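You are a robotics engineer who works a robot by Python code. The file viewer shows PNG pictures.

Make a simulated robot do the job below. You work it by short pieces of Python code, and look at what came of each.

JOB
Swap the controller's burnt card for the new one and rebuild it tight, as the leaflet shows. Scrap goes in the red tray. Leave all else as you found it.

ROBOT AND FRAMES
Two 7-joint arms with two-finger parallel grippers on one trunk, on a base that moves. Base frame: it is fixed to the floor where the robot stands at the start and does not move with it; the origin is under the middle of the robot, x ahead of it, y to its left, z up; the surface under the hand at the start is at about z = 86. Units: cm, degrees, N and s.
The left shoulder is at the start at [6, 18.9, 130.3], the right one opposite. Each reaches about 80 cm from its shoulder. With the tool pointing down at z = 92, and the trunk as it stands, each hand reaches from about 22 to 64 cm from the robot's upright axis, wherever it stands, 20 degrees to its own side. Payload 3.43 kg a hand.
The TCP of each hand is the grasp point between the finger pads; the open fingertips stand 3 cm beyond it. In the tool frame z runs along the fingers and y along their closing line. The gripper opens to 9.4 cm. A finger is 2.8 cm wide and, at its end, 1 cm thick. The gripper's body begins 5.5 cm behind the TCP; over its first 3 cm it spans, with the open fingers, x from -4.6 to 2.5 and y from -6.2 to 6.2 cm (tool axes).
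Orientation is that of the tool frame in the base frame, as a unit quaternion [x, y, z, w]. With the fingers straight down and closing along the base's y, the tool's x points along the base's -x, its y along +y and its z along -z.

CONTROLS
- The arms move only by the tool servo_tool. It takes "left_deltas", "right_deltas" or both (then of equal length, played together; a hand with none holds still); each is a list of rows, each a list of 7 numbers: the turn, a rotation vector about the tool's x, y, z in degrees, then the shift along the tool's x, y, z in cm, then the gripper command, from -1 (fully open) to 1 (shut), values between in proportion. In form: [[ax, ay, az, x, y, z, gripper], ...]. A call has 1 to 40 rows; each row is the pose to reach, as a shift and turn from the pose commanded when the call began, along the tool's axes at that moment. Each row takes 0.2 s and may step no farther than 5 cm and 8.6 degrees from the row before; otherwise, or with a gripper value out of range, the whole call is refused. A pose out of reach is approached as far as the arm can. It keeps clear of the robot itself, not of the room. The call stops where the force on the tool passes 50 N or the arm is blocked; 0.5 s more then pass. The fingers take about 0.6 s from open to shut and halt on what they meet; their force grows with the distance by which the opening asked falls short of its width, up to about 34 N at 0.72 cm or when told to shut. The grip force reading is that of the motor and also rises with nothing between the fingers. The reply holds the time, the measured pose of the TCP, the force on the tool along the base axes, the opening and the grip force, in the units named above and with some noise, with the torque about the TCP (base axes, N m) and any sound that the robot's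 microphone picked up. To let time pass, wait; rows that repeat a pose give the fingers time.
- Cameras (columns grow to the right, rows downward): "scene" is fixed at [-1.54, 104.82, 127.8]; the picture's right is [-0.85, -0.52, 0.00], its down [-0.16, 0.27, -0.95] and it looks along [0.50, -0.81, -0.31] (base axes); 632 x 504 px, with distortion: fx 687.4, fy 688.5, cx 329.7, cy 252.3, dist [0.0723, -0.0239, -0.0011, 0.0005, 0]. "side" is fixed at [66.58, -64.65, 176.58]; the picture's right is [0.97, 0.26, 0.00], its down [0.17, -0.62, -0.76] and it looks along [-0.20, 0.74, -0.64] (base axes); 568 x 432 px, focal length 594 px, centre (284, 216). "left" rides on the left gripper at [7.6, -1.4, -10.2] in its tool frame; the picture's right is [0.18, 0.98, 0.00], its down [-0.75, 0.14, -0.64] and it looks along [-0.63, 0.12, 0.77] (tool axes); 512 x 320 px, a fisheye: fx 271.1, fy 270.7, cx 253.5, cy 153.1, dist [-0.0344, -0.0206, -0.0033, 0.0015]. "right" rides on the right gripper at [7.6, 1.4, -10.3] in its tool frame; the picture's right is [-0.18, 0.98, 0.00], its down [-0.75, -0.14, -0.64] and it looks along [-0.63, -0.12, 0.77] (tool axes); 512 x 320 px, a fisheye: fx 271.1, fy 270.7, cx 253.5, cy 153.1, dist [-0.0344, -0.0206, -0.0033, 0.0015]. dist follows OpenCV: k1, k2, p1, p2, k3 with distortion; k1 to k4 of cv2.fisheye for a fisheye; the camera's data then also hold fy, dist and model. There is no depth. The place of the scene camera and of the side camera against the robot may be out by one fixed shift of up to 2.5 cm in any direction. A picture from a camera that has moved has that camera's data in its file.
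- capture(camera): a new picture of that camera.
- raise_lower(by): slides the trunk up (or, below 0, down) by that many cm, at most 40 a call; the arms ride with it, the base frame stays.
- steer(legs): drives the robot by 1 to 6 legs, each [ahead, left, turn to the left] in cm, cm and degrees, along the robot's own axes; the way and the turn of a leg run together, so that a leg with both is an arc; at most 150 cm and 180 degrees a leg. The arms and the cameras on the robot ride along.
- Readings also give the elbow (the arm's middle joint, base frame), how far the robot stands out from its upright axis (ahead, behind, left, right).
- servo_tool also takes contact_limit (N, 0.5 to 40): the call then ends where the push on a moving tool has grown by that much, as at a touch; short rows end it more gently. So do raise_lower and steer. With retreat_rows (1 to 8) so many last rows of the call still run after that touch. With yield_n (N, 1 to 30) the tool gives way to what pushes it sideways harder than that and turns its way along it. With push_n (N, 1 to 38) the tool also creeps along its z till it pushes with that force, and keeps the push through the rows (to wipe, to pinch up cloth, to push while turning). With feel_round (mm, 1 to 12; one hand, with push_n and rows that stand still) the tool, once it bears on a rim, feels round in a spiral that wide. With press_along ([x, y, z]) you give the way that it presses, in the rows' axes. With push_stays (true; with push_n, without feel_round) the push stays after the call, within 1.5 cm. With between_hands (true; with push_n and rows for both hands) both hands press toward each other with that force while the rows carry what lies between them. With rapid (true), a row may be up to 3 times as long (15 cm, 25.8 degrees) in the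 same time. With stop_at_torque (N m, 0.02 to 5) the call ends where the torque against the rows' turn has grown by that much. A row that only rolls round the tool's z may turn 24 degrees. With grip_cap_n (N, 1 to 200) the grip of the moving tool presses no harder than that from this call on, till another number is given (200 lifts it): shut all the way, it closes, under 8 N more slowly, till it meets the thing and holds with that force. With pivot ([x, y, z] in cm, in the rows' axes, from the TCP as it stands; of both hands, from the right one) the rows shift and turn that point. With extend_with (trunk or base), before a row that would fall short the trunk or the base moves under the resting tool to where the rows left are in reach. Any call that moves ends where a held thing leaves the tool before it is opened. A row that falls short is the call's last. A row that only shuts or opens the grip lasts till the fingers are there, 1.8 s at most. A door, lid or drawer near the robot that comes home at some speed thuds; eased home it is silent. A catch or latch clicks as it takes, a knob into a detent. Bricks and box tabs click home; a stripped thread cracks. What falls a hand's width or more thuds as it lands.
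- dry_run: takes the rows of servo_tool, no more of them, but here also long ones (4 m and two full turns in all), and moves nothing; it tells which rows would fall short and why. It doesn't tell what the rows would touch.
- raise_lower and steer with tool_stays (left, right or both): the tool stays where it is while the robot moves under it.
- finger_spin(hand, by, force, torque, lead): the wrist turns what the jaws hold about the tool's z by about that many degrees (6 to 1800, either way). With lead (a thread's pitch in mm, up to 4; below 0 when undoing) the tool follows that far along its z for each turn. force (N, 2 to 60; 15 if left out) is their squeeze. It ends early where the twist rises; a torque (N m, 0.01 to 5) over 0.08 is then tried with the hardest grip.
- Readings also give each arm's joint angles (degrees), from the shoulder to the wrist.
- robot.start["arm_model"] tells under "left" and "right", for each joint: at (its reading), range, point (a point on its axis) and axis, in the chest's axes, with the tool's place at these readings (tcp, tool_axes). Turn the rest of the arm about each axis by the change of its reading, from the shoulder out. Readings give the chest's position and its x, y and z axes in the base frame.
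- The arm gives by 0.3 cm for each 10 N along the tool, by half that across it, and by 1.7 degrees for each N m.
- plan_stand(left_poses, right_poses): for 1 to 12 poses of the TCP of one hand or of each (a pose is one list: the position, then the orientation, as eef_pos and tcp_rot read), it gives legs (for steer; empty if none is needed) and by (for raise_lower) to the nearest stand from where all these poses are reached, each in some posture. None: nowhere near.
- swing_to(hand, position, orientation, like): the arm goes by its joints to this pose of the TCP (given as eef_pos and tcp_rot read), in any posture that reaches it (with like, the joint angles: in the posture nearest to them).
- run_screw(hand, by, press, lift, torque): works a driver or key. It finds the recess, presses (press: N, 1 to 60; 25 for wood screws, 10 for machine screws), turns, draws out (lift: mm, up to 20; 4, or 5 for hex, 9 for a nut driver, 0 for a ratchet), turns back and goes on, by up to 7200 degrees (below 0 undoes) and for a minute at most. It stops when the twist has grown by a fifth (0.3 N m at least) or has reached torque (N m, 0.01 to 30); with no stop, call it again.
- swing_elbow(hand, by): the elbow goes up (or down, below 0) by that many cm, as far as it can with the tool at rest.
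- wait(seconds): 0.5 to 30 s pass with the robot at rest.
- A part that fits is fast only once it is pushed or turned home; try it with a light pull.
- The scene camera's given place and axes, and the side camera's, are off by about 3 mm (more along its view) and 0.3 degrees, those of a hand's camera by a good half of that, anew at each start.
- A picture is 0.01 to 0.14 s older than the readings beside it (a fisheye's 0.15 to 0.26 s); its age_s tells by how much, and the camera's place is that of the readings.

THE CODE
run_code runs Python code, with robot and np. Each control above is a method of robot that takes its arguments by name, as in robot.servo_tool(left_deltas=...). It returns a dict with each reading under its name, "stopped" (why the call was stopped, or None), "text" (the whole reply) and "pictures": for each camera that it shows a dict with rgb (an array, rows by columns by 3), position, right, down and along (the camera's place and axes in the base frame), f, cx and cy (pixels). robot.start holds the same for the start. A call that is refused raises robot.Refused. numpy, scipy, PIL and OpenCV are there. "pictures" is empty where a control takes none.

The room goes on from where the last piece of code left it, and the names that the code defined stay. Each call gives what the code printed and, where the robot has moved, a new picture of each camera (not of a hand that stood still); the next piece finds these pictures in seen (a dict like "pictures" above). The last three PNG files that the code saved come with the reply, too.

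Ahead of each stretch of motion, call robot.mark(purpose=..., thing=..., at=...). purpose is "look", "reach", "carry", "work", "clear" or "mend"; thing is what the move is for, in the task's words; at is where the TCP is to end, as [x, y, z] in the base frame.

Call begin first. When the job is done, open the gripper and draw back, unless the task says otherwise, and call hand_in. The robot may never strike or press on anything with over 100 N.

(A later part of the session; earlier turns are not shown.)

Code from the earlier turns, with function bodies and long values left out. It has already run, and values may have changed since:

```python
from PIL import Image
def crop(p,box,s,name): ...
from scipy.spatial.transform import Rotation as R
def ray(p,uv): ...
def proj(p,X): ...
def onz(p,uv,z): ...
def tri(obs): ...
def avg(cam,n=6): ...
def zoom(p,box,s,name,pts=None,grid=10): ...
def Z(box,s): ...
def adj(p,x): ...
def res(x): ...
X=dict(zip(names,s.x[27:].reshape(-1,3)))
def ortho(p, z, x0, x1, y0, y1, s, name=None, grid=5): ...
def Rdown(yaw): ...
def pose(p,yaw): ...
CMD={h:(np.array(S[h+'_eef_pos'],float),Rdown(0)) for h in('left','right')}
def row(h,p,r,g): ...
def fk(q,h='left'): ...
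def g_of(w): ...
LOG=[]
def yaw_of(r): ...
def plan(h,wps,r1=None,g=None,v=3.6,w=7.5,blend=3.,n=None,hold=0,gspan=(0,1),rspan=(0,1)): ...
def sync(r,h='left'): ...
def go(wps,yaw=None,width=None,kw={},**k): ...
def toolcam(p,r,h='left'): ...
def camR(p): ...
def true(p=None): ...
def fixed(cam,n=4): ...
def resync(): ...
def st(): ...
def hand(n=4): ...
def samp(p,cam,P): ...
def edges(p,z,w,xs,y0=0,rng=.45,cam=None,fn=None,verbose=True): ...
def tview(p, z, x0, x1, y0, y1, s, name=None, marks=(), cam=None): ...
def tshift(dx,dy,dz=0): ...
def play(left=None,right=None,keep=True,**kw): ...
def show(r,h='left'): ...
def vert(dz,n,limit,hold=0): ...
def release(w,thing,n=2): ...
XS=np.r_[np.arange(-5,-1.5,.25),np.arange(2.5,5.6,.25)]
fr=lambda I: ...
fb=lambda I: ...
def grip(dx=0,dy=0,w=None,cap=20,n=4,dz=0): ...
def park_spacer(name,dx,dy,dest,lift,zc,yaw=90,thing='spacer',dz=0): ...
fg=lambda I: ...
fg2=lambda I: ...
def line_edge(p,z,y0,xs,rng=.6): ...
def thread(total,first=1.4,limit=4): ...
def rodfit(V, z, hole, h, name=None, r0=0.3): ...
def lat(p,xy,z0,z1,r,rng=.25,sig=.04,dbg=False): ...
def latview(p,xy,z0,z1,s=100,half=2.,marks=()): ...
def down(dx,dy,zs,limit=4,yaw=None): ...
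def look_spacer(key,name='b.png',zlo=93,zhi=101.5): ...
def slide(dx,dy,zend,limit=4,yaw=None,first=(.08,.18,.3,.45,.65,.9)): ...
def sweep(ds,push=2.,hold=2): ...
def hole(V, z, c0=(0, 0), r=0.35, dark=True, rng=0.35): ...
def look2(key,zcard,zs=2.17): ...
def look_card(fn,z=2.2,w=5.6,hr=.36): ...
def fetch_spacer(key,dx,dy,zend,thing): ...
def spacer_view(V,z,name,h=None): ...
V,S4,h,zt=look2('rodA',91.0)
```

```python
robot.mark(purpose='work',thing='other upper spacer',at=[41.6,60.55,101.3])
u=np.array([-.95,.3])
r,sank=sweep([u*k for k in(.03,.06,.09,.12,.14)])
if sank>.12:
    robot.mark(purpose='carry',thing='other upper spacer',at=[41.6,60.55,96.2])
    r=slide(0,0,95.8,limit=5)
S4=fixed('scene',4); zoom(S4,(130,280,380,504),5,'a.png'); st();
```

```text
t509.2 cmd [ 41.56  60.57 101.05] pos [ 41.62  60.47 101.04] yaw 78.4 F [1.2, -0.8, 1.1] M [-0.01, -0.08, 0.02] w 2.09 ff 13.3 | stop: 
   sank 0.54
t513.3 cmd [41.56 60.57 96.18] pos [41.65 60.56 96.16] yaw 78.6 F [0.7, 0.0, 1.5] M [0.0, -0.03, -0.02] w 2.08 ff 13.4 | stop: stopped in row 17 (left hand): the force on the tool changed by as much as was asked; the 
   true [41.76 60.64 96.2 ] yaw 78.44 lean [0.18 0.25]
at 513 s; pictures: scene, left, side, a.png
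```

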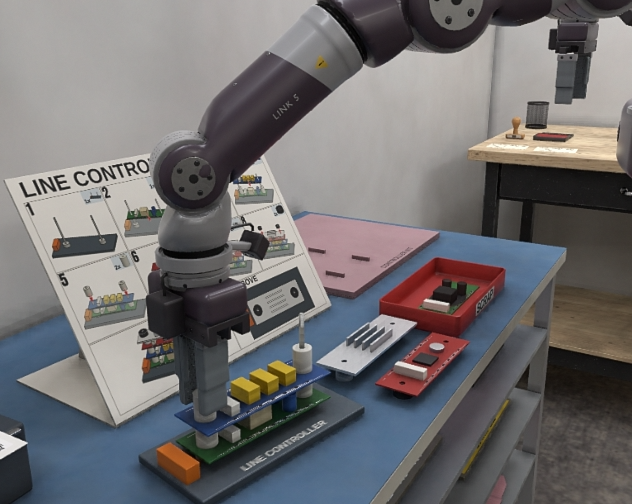

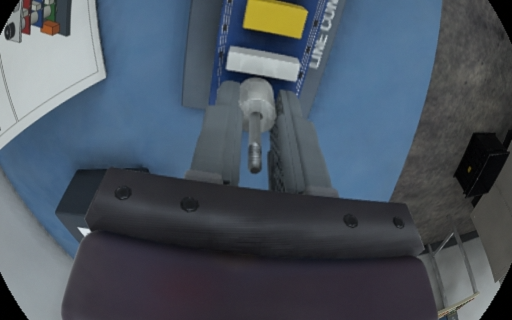

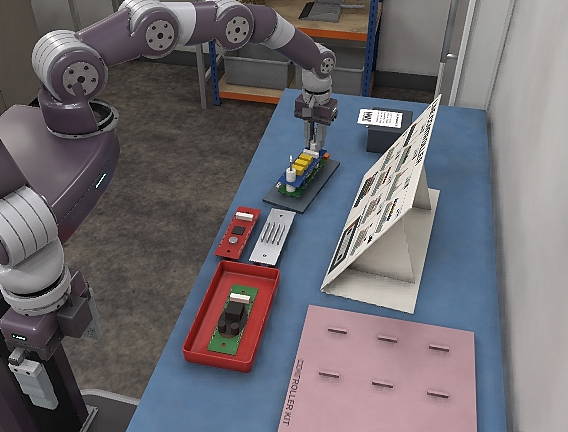

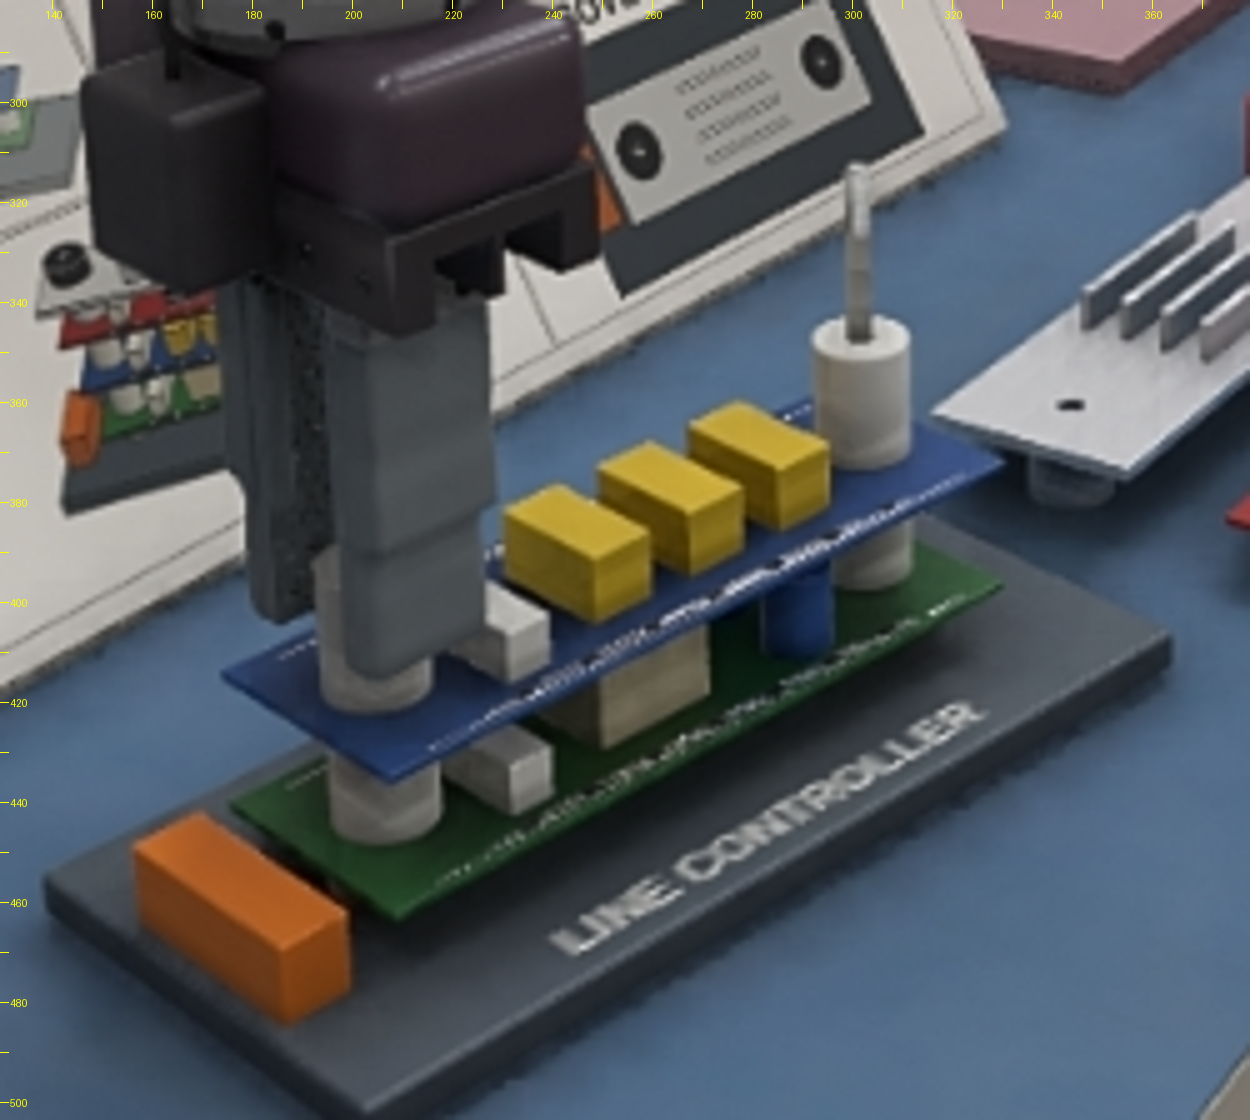

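```python
release(3.8,'other upper spacer')
def leaned(yaw,lx,ly): return R.from_rotvec(np.radians([ly,-lx,0]))*Rdown(yaw)
print(np.degrees(leaned(78.4,.15,.25).apply([0,0,1])[:2]))
CMD['left']=(CMD['left'][0],leaned(78.4,.15,.25))
p=CMD['left'][0]; d=np.array([30.88,29.3,89.55])
robot.mark(purpose='reach',thing='red card',at=list(d))
r=go([[p[0],p[1],103.3],[d[0],d[1],103.3],d],90.0,6.8,rspan=(.25,.7),gspan=(.25,.6),blend=3,hold=1)
V=hand(); print(V['tcp'],yaw_of(V['q']),np.degrees(V['q'].apply([0,0,1])[:2]))
e=edges(V,2.2,5.6,XS,fn=fr); h=hole(V,2.2,(5.5,0),.36); print(h)
tview(V,2.2,-6,7,-4,4,70,'a.png',marks=[(*h,.36)]);
```

```text
t514.0 cmd [41.56 60.57 96.18] pos [41.61 60.63 96.2 ] yaw 78.6 F [0.1, -0.7, 0.5] M [-0.01, -0.01, 0.01] w 3.77 ff 0.1 | stop: 
[0.15 0.25]
t519.3 cmd [30.88 29.3  89.55] pos [31.09 29.27 89.53] yaw 90.0 F [0.4, 0.3, 0.1] M [-0.01, -0.02, 0.01] w 6.74 ff 0.1 | stop: 
[30.87 29.46 89.56] 89.8151422981392 [-0.01 -0.06]
edges [[-2.88, 0.027, 0.002], [2.654, -0.107, 0.003]] mid -0.113 width 5.534 ang -0.04
[ 5.46 -0.11]
at 519 s; pictures: scene, left, side, a.png
```

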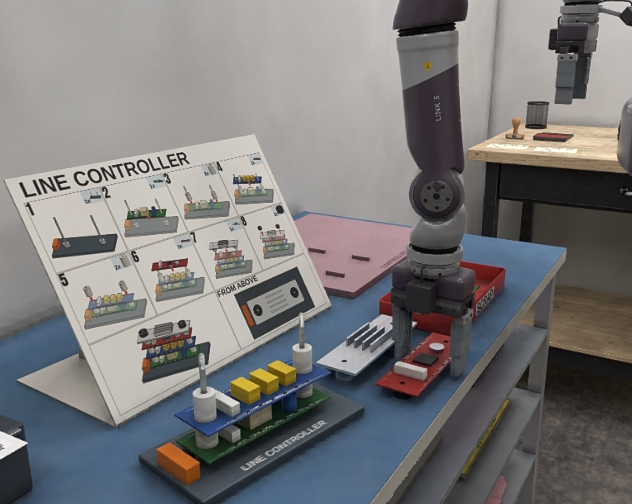

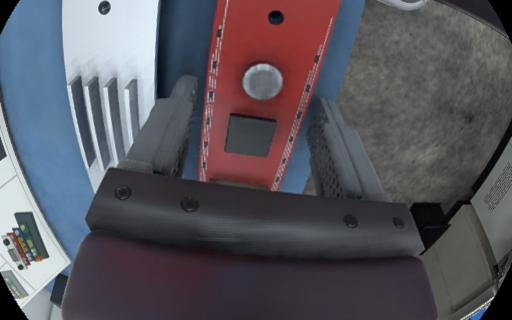

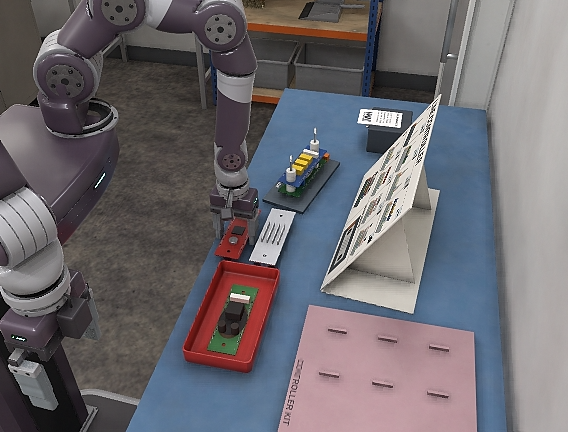

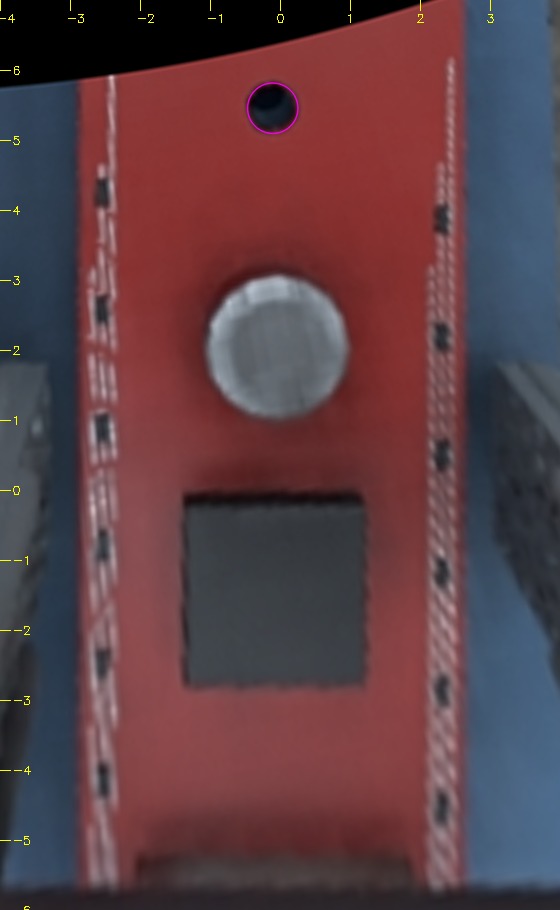

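```python
grip(0,-.1,6.2)
h=hole(hand(),2.25,(5.5,0),.36); print(h)
p=CMD['left'][0]; G=np.array([38.80,47.22])-Rdown(78.05).apply([*h,0])[:2]
robot.mark(purpose='carry',thing='red card',at=[*G,96.5])
r=go([[p[0],p[1],104.5],[*G,104.5],[*G,102.2]],78.1,rspan=(.3,.75),blend=2.2)
r=down(0,0,[.4,.8,1.05,1.25,1.25])
V,S4,h=look_card(fr,z=2.25)
```

```text
t520.9 cmd [30.98 29.3  89.55] pos [31.15 29.33 89.5 ] yaw 90.0 F [-0.1, 0.2, -0.3] M [-0.02, -0.02, 0.01] w 5.51 ff 17.5 | stop: 
[5.56 0.01]
t525.6 cmd [ 39.96  52.66 102.2 ] pos [ 40.23  52.8  102.2 ] yaw 78.0 F [0.8, -0.2, -1.0] M [0.0, -0.01, 0.01] w 5.51 ff 17.9 | stop: 
t527.1 cmd [ 39.96  52.66 100.95] pos [ 40.1   52.69 100.92] yaw 78.0 F [0.0, 0.3, -1.0] M [-0.02, 0.01, 0.01] w 5.51 ff 17.3 | stop: 
[ 40.09  52.72 100.9 ] 77.87109411952335 [ 0.19 -0.06]
edges [[-2.798, 0.034, 0.006], [2.789, -0.001, 0.001]] mid -0.004 width 5.587 ang 0.02
hole [ 5.57 -0.01]
base edge (np.float64(-5.584), np.float64(-0.14), np.float64(0.024)) ref (np.float64(-5.539), np.float64(-0.15), np.float64(0.011))
at 527 s; pictures: scene, left, side, a.png, b.png
```

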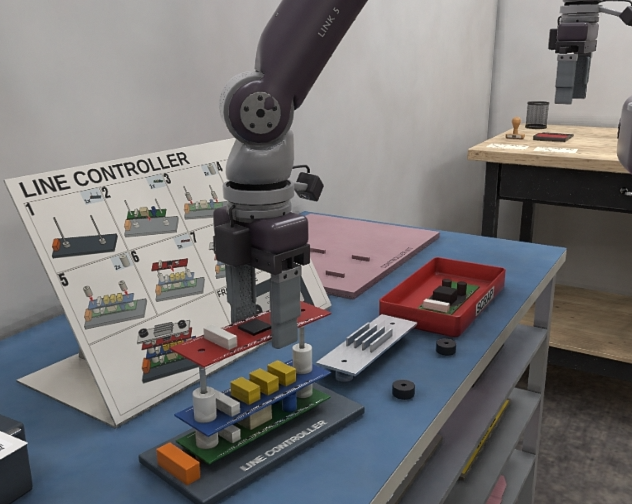

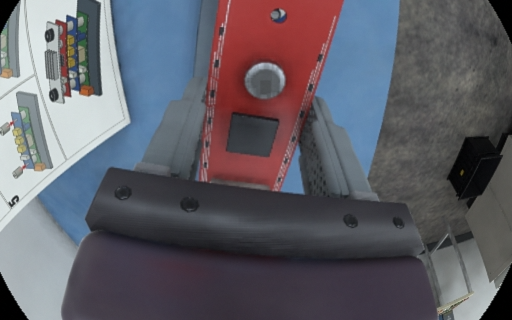

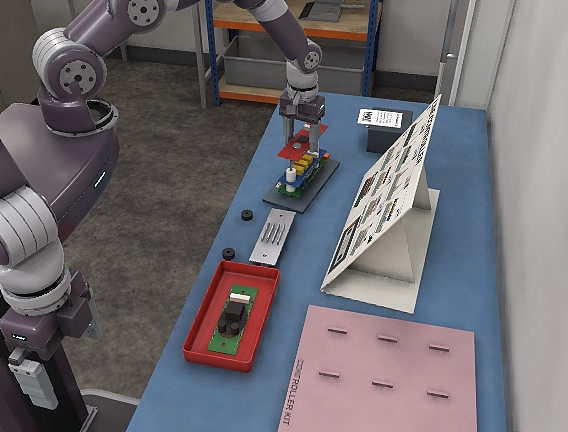

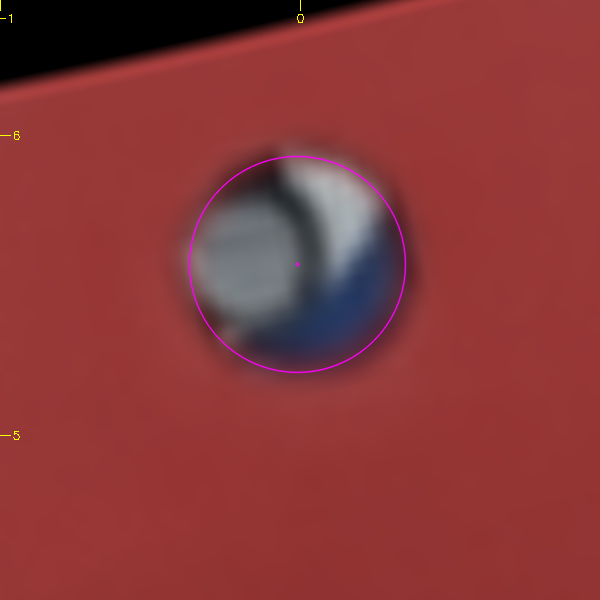

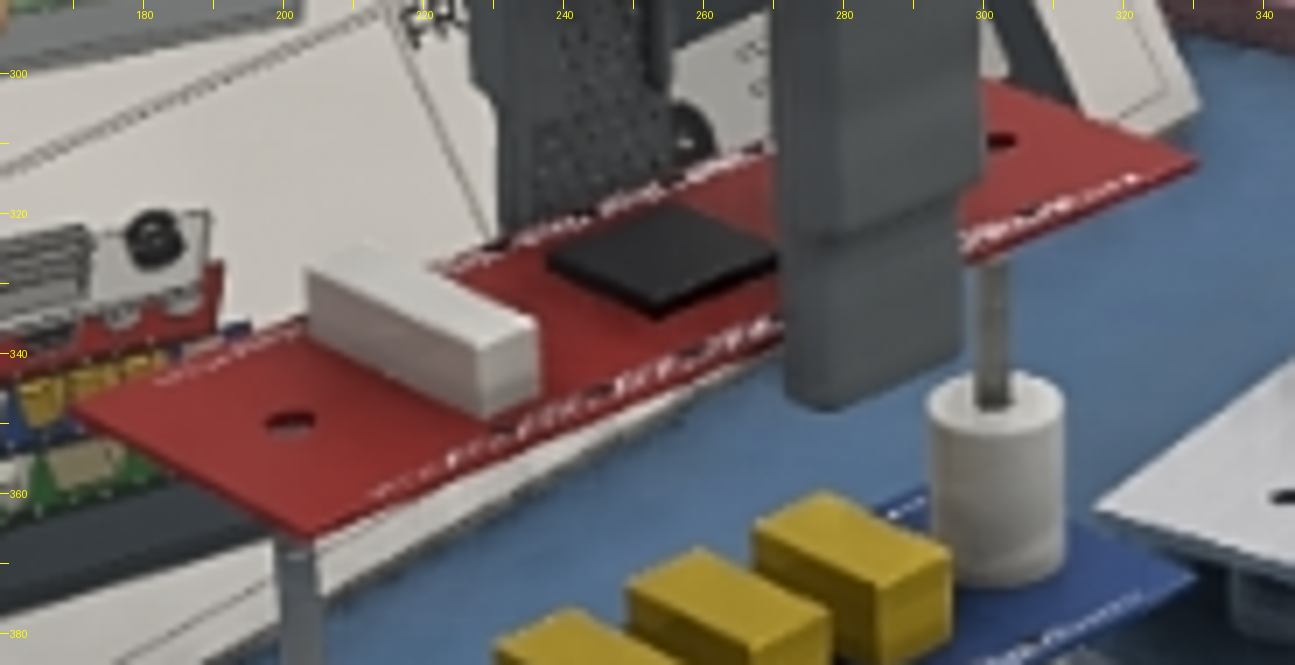

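```python
r=down(.13,.025,[0,.1,.25,.45,.7,1.,1.25,1.4,1.4],yaw=78.3)
V=hand(8); S4=fixed('scene',8); print(V['tcp'],yaw_of(V['q']))
o=rodfit(V,2.25,tuple(h),.85,'a.png'); print(o)
zoom(S4,(185,345,220,385),20,'c.png',grid=5)
```

```text
t529.2 cmd [40.09 52.68 99.55] pos [40.2  52.75 99.52] yaw 78.1 F [1.1, -0.4, 0.8] M [-0.03, 0.02, 0.01] w 5.51 ff 17.7 | stop: 
[40.24 52.79 99.53] 78.02634001833769
[0.05 0.08]
at 529 s; pictures: scene, left, side, a.png, c.png
```

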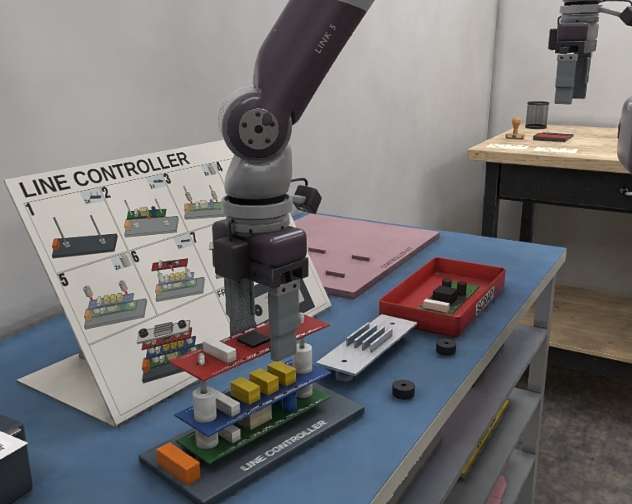

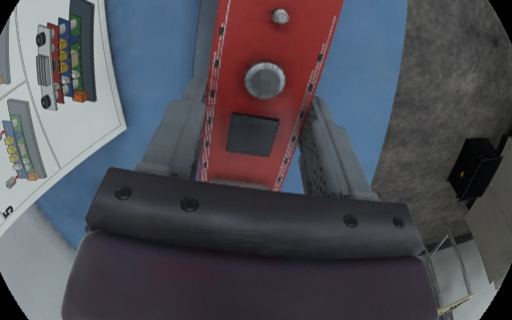

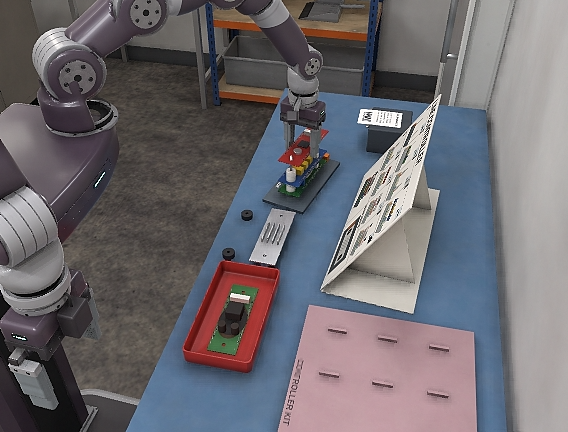

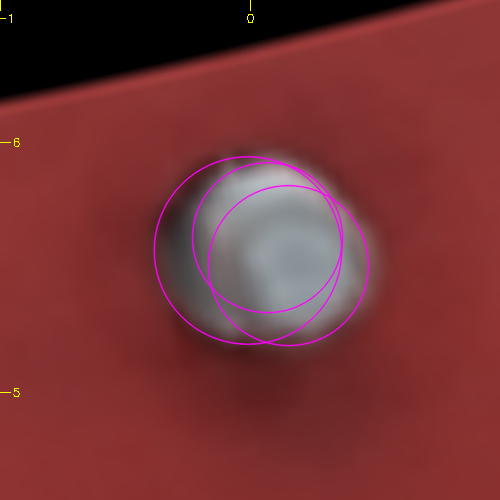

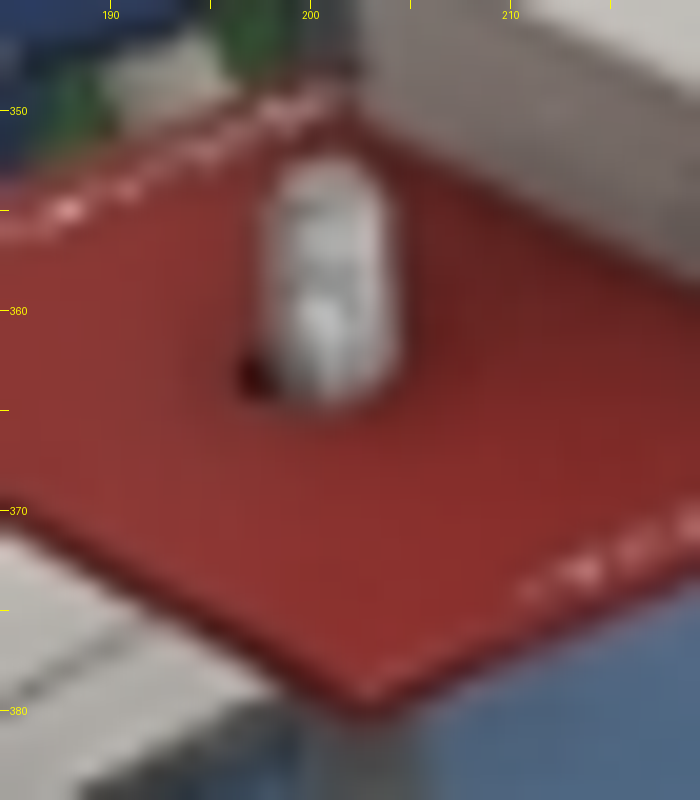

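```python
r=slide(-.075,-.03,96.1,limit=5,first=(.03,.08,.15,.25,.4,.6,.9))
V=hand(8); print(V['tcp'],yaw_of(V['q']))
S4=fixed('scene',8)
if CMD['left'][0][2]>98:
    print(rodfit(V,2.25,tuple(h),1.15,'a.png')); zoom(S4,(185,345,220,385),20,'c.png',grid=5)
else: zoom(S4,(130,290,380,504),5,'b.png',pts=proj(S4,[X[n] for n in('rd-+','rd--','rd++','bl-+','bl--','bl++','gr-+','gr--')]))
```

```text
t532.6 cmd [40.02 52.65 96.59] pos [40.14 52.68 96.56] yaw 78.0 F [0.5, 0.0, 0.4] M [-0.04, -0.01, 0.0] w 5.51 ff 17.4 | stop: stopped in row 14 (left hand): the force on the tool changed by as much as was asked; the 
[40.07 52.83 96.61] 78.07268103256172
at 533 s; pictures: scene, left, side, b.png
```

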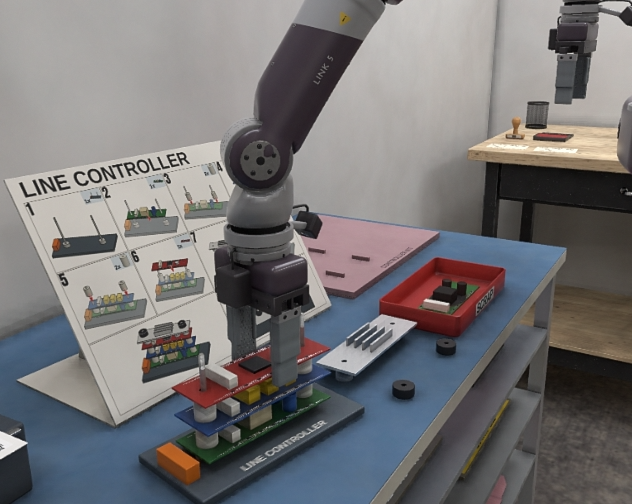

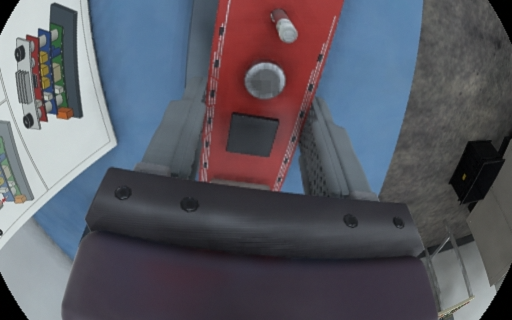

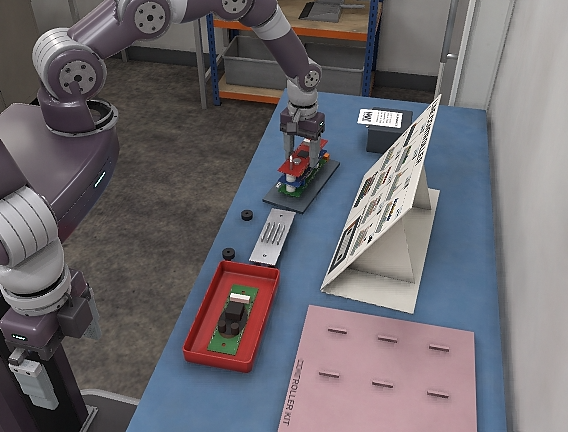

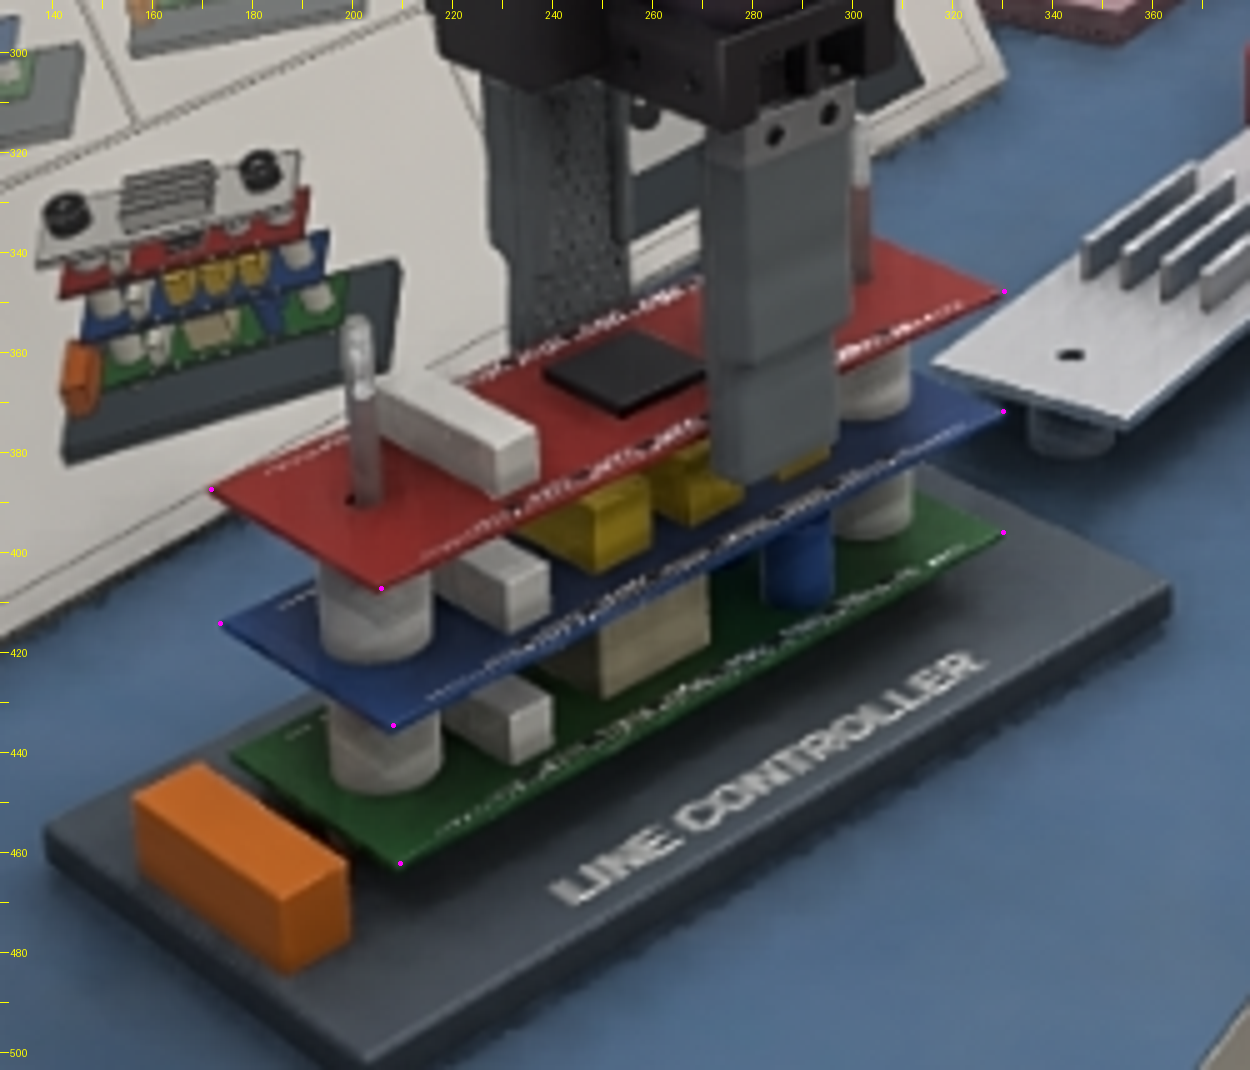

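```python
release(7.0,'red card')
p=CMD['left'][0]; d=np.array([39.2,29.25,90.2])
robot.mark(purpose='reach',thing='top plate',at=list(d))
r=go([[p[0],p[1],103.3],[d[0],d[1],103.3],d],90.2,rspan=(.25,.7),blend=3,hold=1)
V=hand(); print(V['tcp'],yaw_of(V['q']),np.degrees(V['q'].apply([0,0,1])[:2]))
e=edges(V,2.2,5.8,XS); h=hole(V,2.2,(5.45,0),.38); print(h)
tview(V,2.2,-6,7,-4,4,70,'a.png',marks=[(*h,.38)]);
```

```text
t533.4 cmd [40.02 52.65 96.59] pos [40.09 52.68 96.69] yaw 78.0 F [0.2, 0.3, -0.7] M [-0.01, 0.0, -0.01] w 7.03 ff 0.1 | stop: 
t537.9 cmd [39.2  29.25 90.2 ] pos [39.23 29.31 90.13] yaw 89.8 F [-0.2, 0.4, -0.5] M [0.02, 0.0, -0.03] w 7.03 ff 0.1 | stop: 
[39.13 29.38 90.07] 89.88641298080688 [ 0.1  -0.15]
edges [[-2.978, -0.063, 0.006], [2.785, -0.057, 0.003]] mid -0.096 width 5.764 ang -0.06
[ 5.48 -0.1 ]
at 538 s; pictures: scene, left, side, a.png
```

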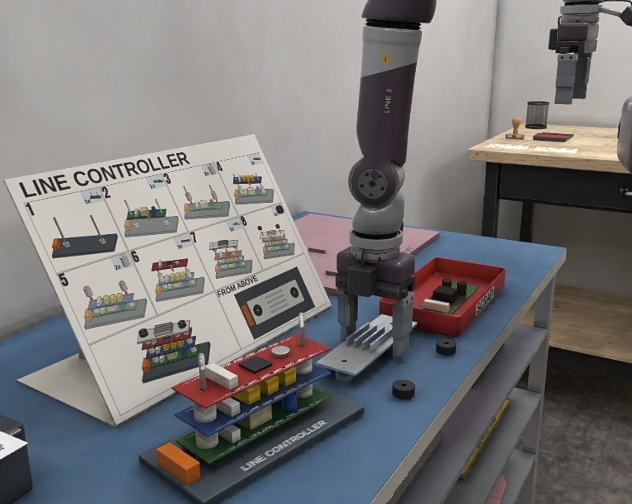

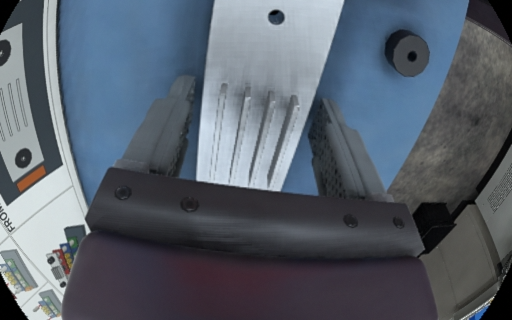

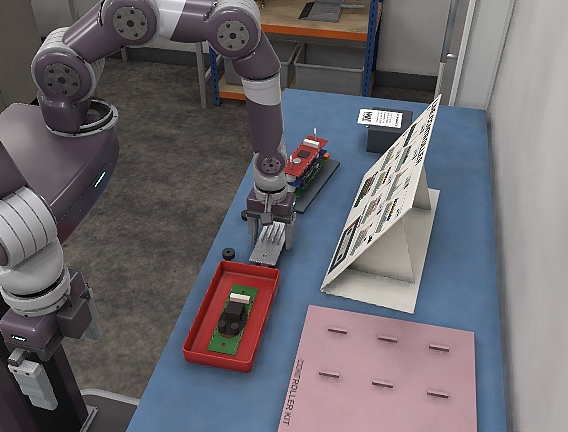

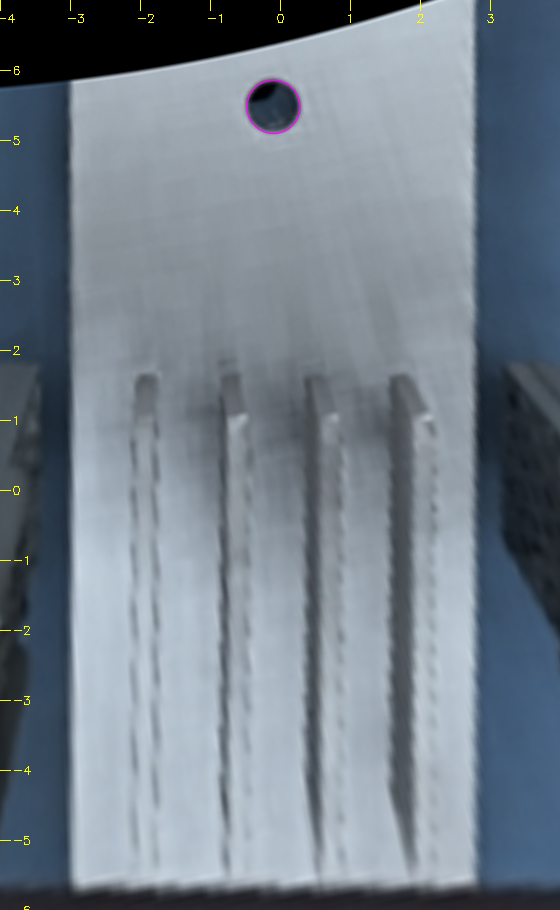

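```python
grip(0,-.09,6.4,cap=25)
h=hole(hand(),2.2,(5.45,0),.38); print(h)
p=CMD['left'][0]; G=np.array([38.87,47.23])-Rdown(78.05).apply([*h,0])[:2]
robot.mark(purpose='carry',thing='top plate',at=[*G,98.9])
r=go([[p[0],p[1],106.5],[*G,106.5],[*G,104.4]],78.15,rspan=(.3,.75),blend=2.1)
r=down(0,0,[.4,.75,1.0,1.1,1.1])
V,S4,h=look_card(None,z=2.2,w=5.8,hr=.38)
xyA=X['rodA'][:2]; xyB=X['rodB'][:2]+np.array([.826,.564])*.02
a=latview(S4,xyA,95,102,s=110,half=2,marks=(-1.1,-.3,.3,1.1)); b=latview(S4,xyB,95,102,s=110,half=2,marks=(-1.1,-.3,.3,1.1))
Image.fromarray(np.hstack([a,b])).save('c.png')
```

```text
t539.7 cmd [39.29 29.25 90.2 ] pos [39.47 29.37 90.11] yaw 89.9 F [-0.2, -1.4, 1.7] M [-0.24, -0.01, -0.02] w 5.74 ff 20.1 | stop: 
[5.49 0.01]
t544.2 cmd [ 40.02  52.6  104.4 ] pos [ 40.11  52.63 104.39] yaw 78.1 F [-0.6, -0.3, -1.5] M [-0.01, -0.03, 0.03] w 5.74 ff 20.4 | stop: 
t545.4 cmd [ 40.02  52.6  103.3 ] pos [ 40.16  52.4  103.32] yaw 78.1 F [0.2, -0.4, -0.8] M [-0.04, -0.03, 0.01] w 5.74 ff 20.1 | stop: 
[ 40.2   52.58 103.29] 78.0628777627123 [ 0.09 -0.08]
edges [[-2.89, -0.121, 0.008], [2.905, -0.064, 0.002]] mid 0.008 width 5.795 ang -0.09
hole [5.5  0.01]
base edge (np.float64(-5.485), np.float64(0.08), np.float64(0.022)) ref (np.float64(-5.539), np.float64(-0.15), np.float64(0.011))
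at 545 s; pictures: scene, left, side, a.png, b.png, c.png
```

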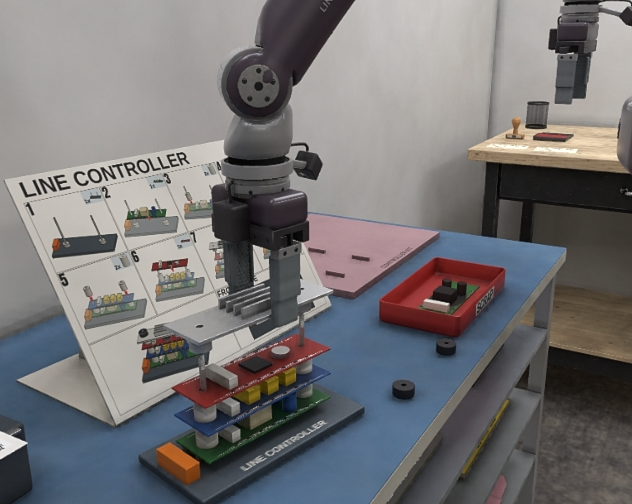

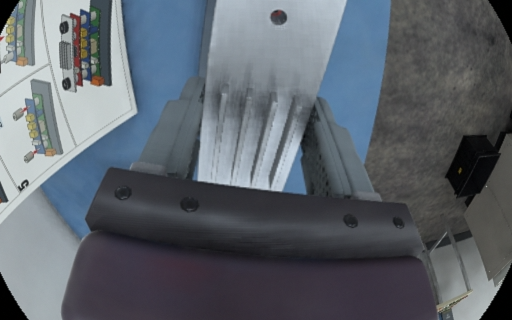

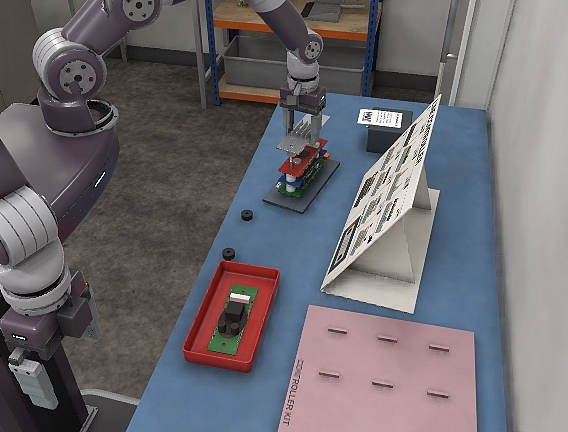

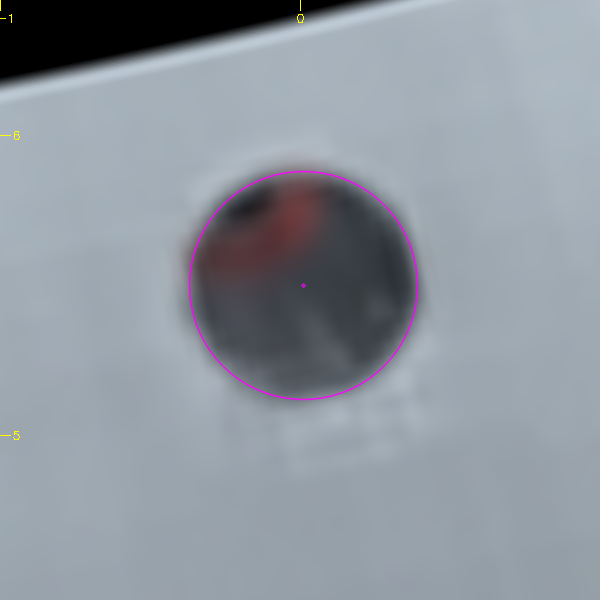

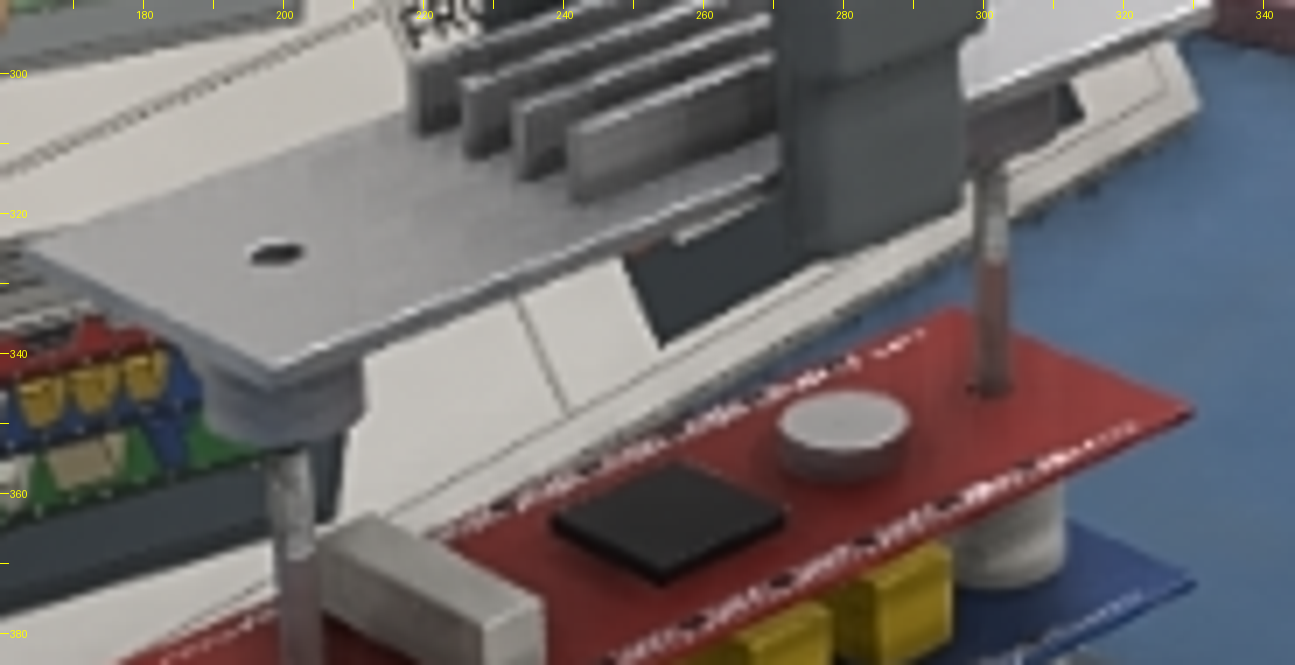

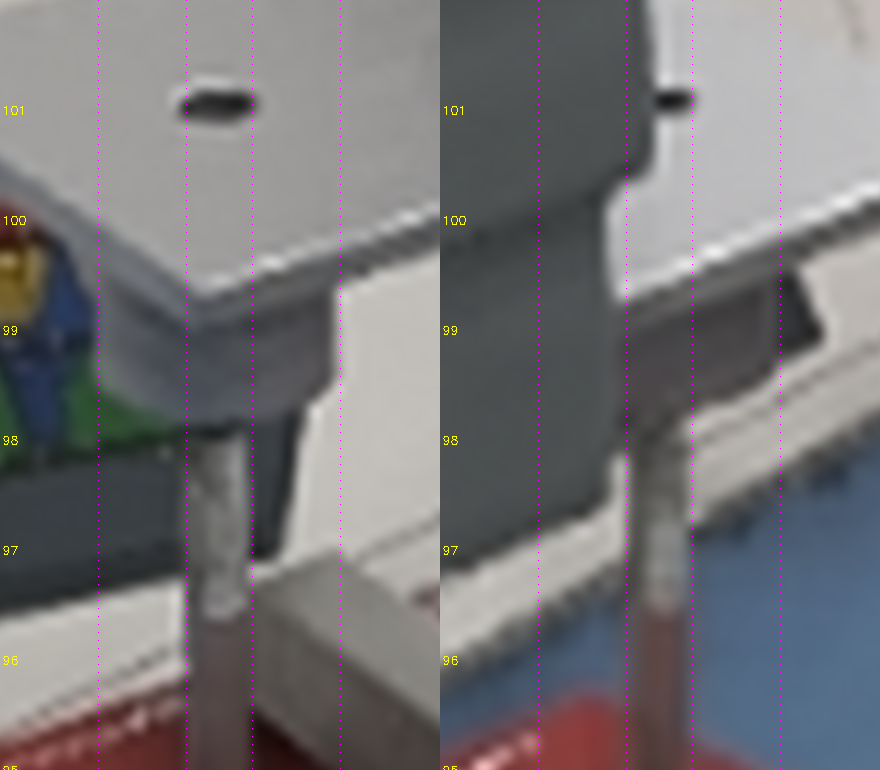

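```python
r=slide(0,0,98.5,limit=5,first=(.15,.3,.5,.75,1.,1.3,1.55,1.75,1.95,2.2))
V=hand(8); print(V['tcp'],yaw_of(V['q']))
S4=fixed('scene',8)
tview(V,2.2,4.45,6.45,-1,1,250,'a.png',marks=[(*h,.38)])
zoom(S4,(130,290,380,504),5,'b.png',pts=proj(S4,[X[n] for n in('pl-+','pl--','pl++','rd-+','rd--','rd++','bl-+','bl--','bl++','gr-+','gr--')]))
```

```text
t549.5 cmd [40.02 52.6  98.8 ] pos [40.24 52.65 98.82] yaw 78.1 F [-0.2, 0.5, -2.3] M [-0.03, 0.04, 0.02] w 5.74 ff 20.2 | stop: stopped in row 17 (left hand): the force on the tool changed by as much as was asked; the 
[40.08 52.83 98.78] 78.07727439747262
at 550 s; pictures: scene, left, side, a.png, b.png
```

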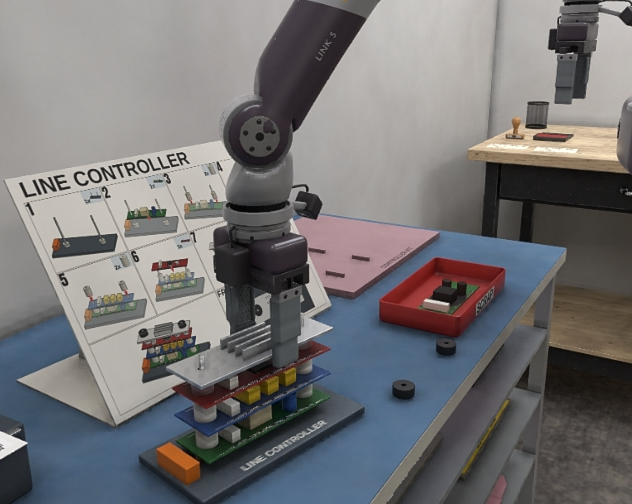

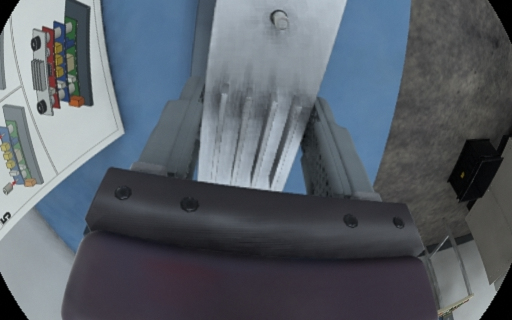

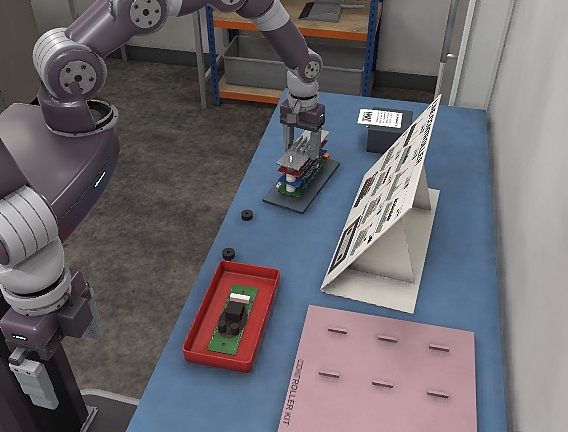

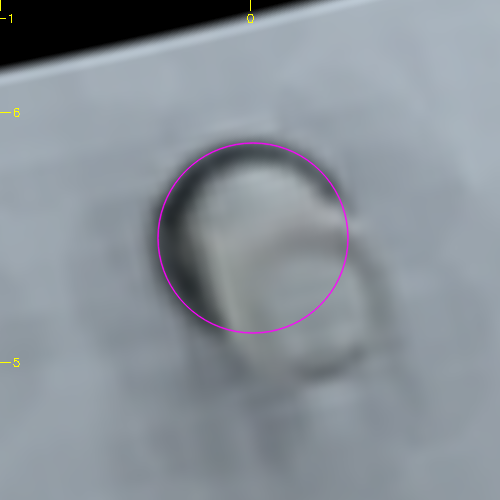

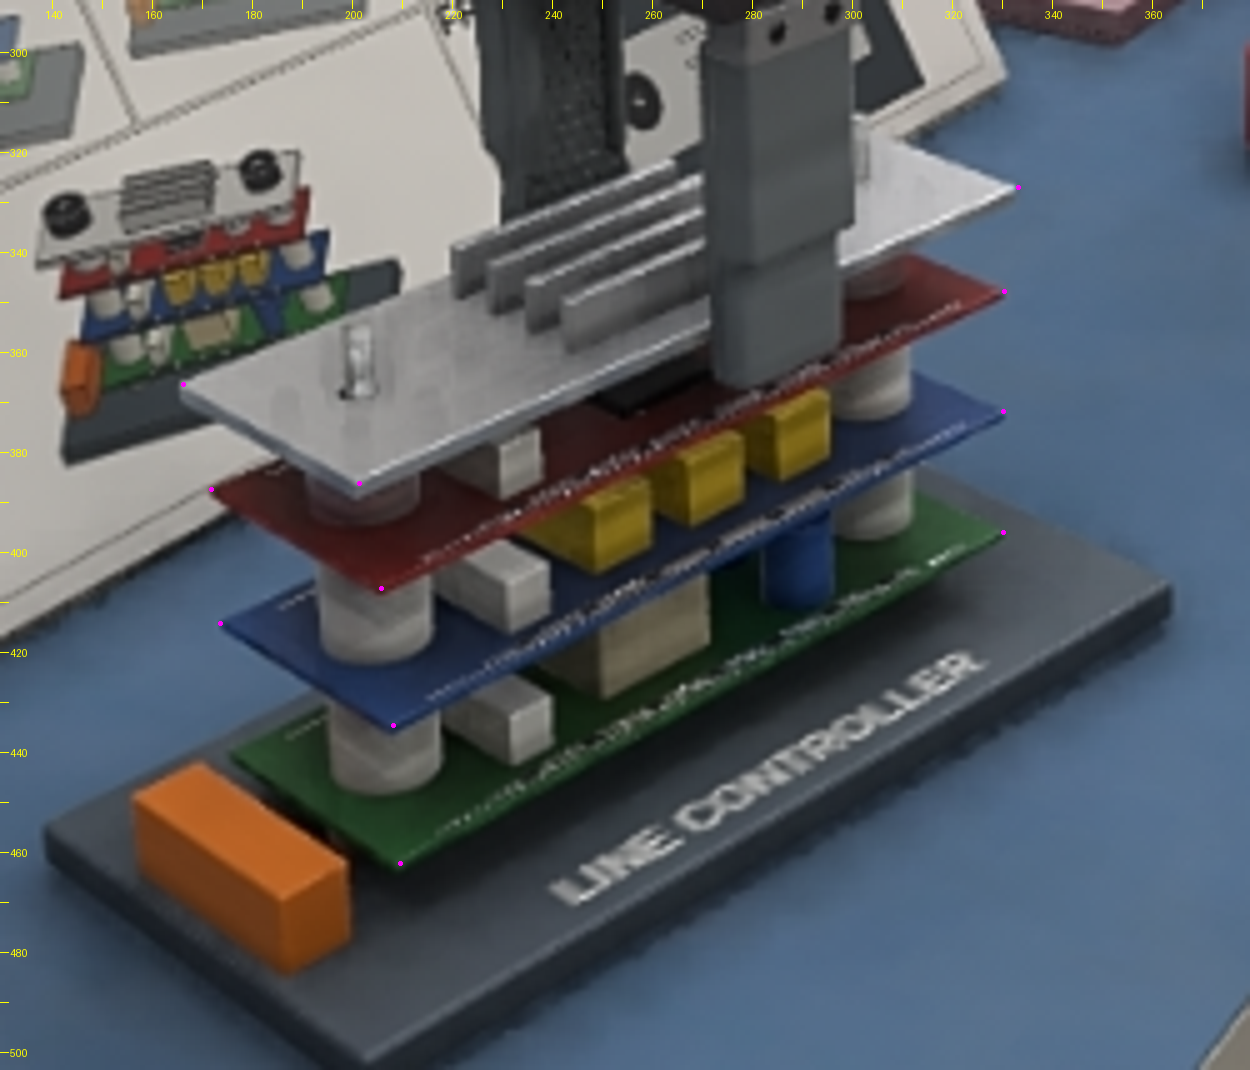

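```python
release(7.0,'top plate')
p=CMD['left'][0]; d=np.array([30.87,37.3,89.42])
robot.mark(purpose='reach',thing='first thumb nut',at=list(d))
r=go([[p[0],p[1],103.5],[d[0],d[1],103.5],d],90.3,4.4,rspan=(.25,.7),gspan=(.3,.7),blend=3,hold=1)
V=hand(); print(V['tcp'],yaw_of(V['q']),np.degrees(V['q'].apply([0,0,1])[:2]))
h=hole(V,2.35,r=.38,rng=.5); print(h)
tview(V,2.35,-3,3,-3,3,120,'a.png',marks=[(*h,.38),(*h,1.4),(0,0)]);
```

```text
t550.3 cmd [40.02 52.6  98.8 ] pos [40.09 52.6  98.86] yaw 78.1 F [-0.2, -0.2, 0.5] M [-0.01, -0.01, 0.0] w 6.96 ff 0.0 | stop: 
t554.5 cmd [30.87 37.3  89.42] pos [30.87 37.32 89.18] yaw 89.8 F [0.1, -0.4, 0.4] M [0.01, 0.0, 0.02] w 4.38 ff 0.0 | stop: 
[30.89 37.4  89.27] 89.84679975147415 [-0.05 -0.23]
[-0.08  0.02]
at 554 s; pictures: scene, left, side, a.png
```

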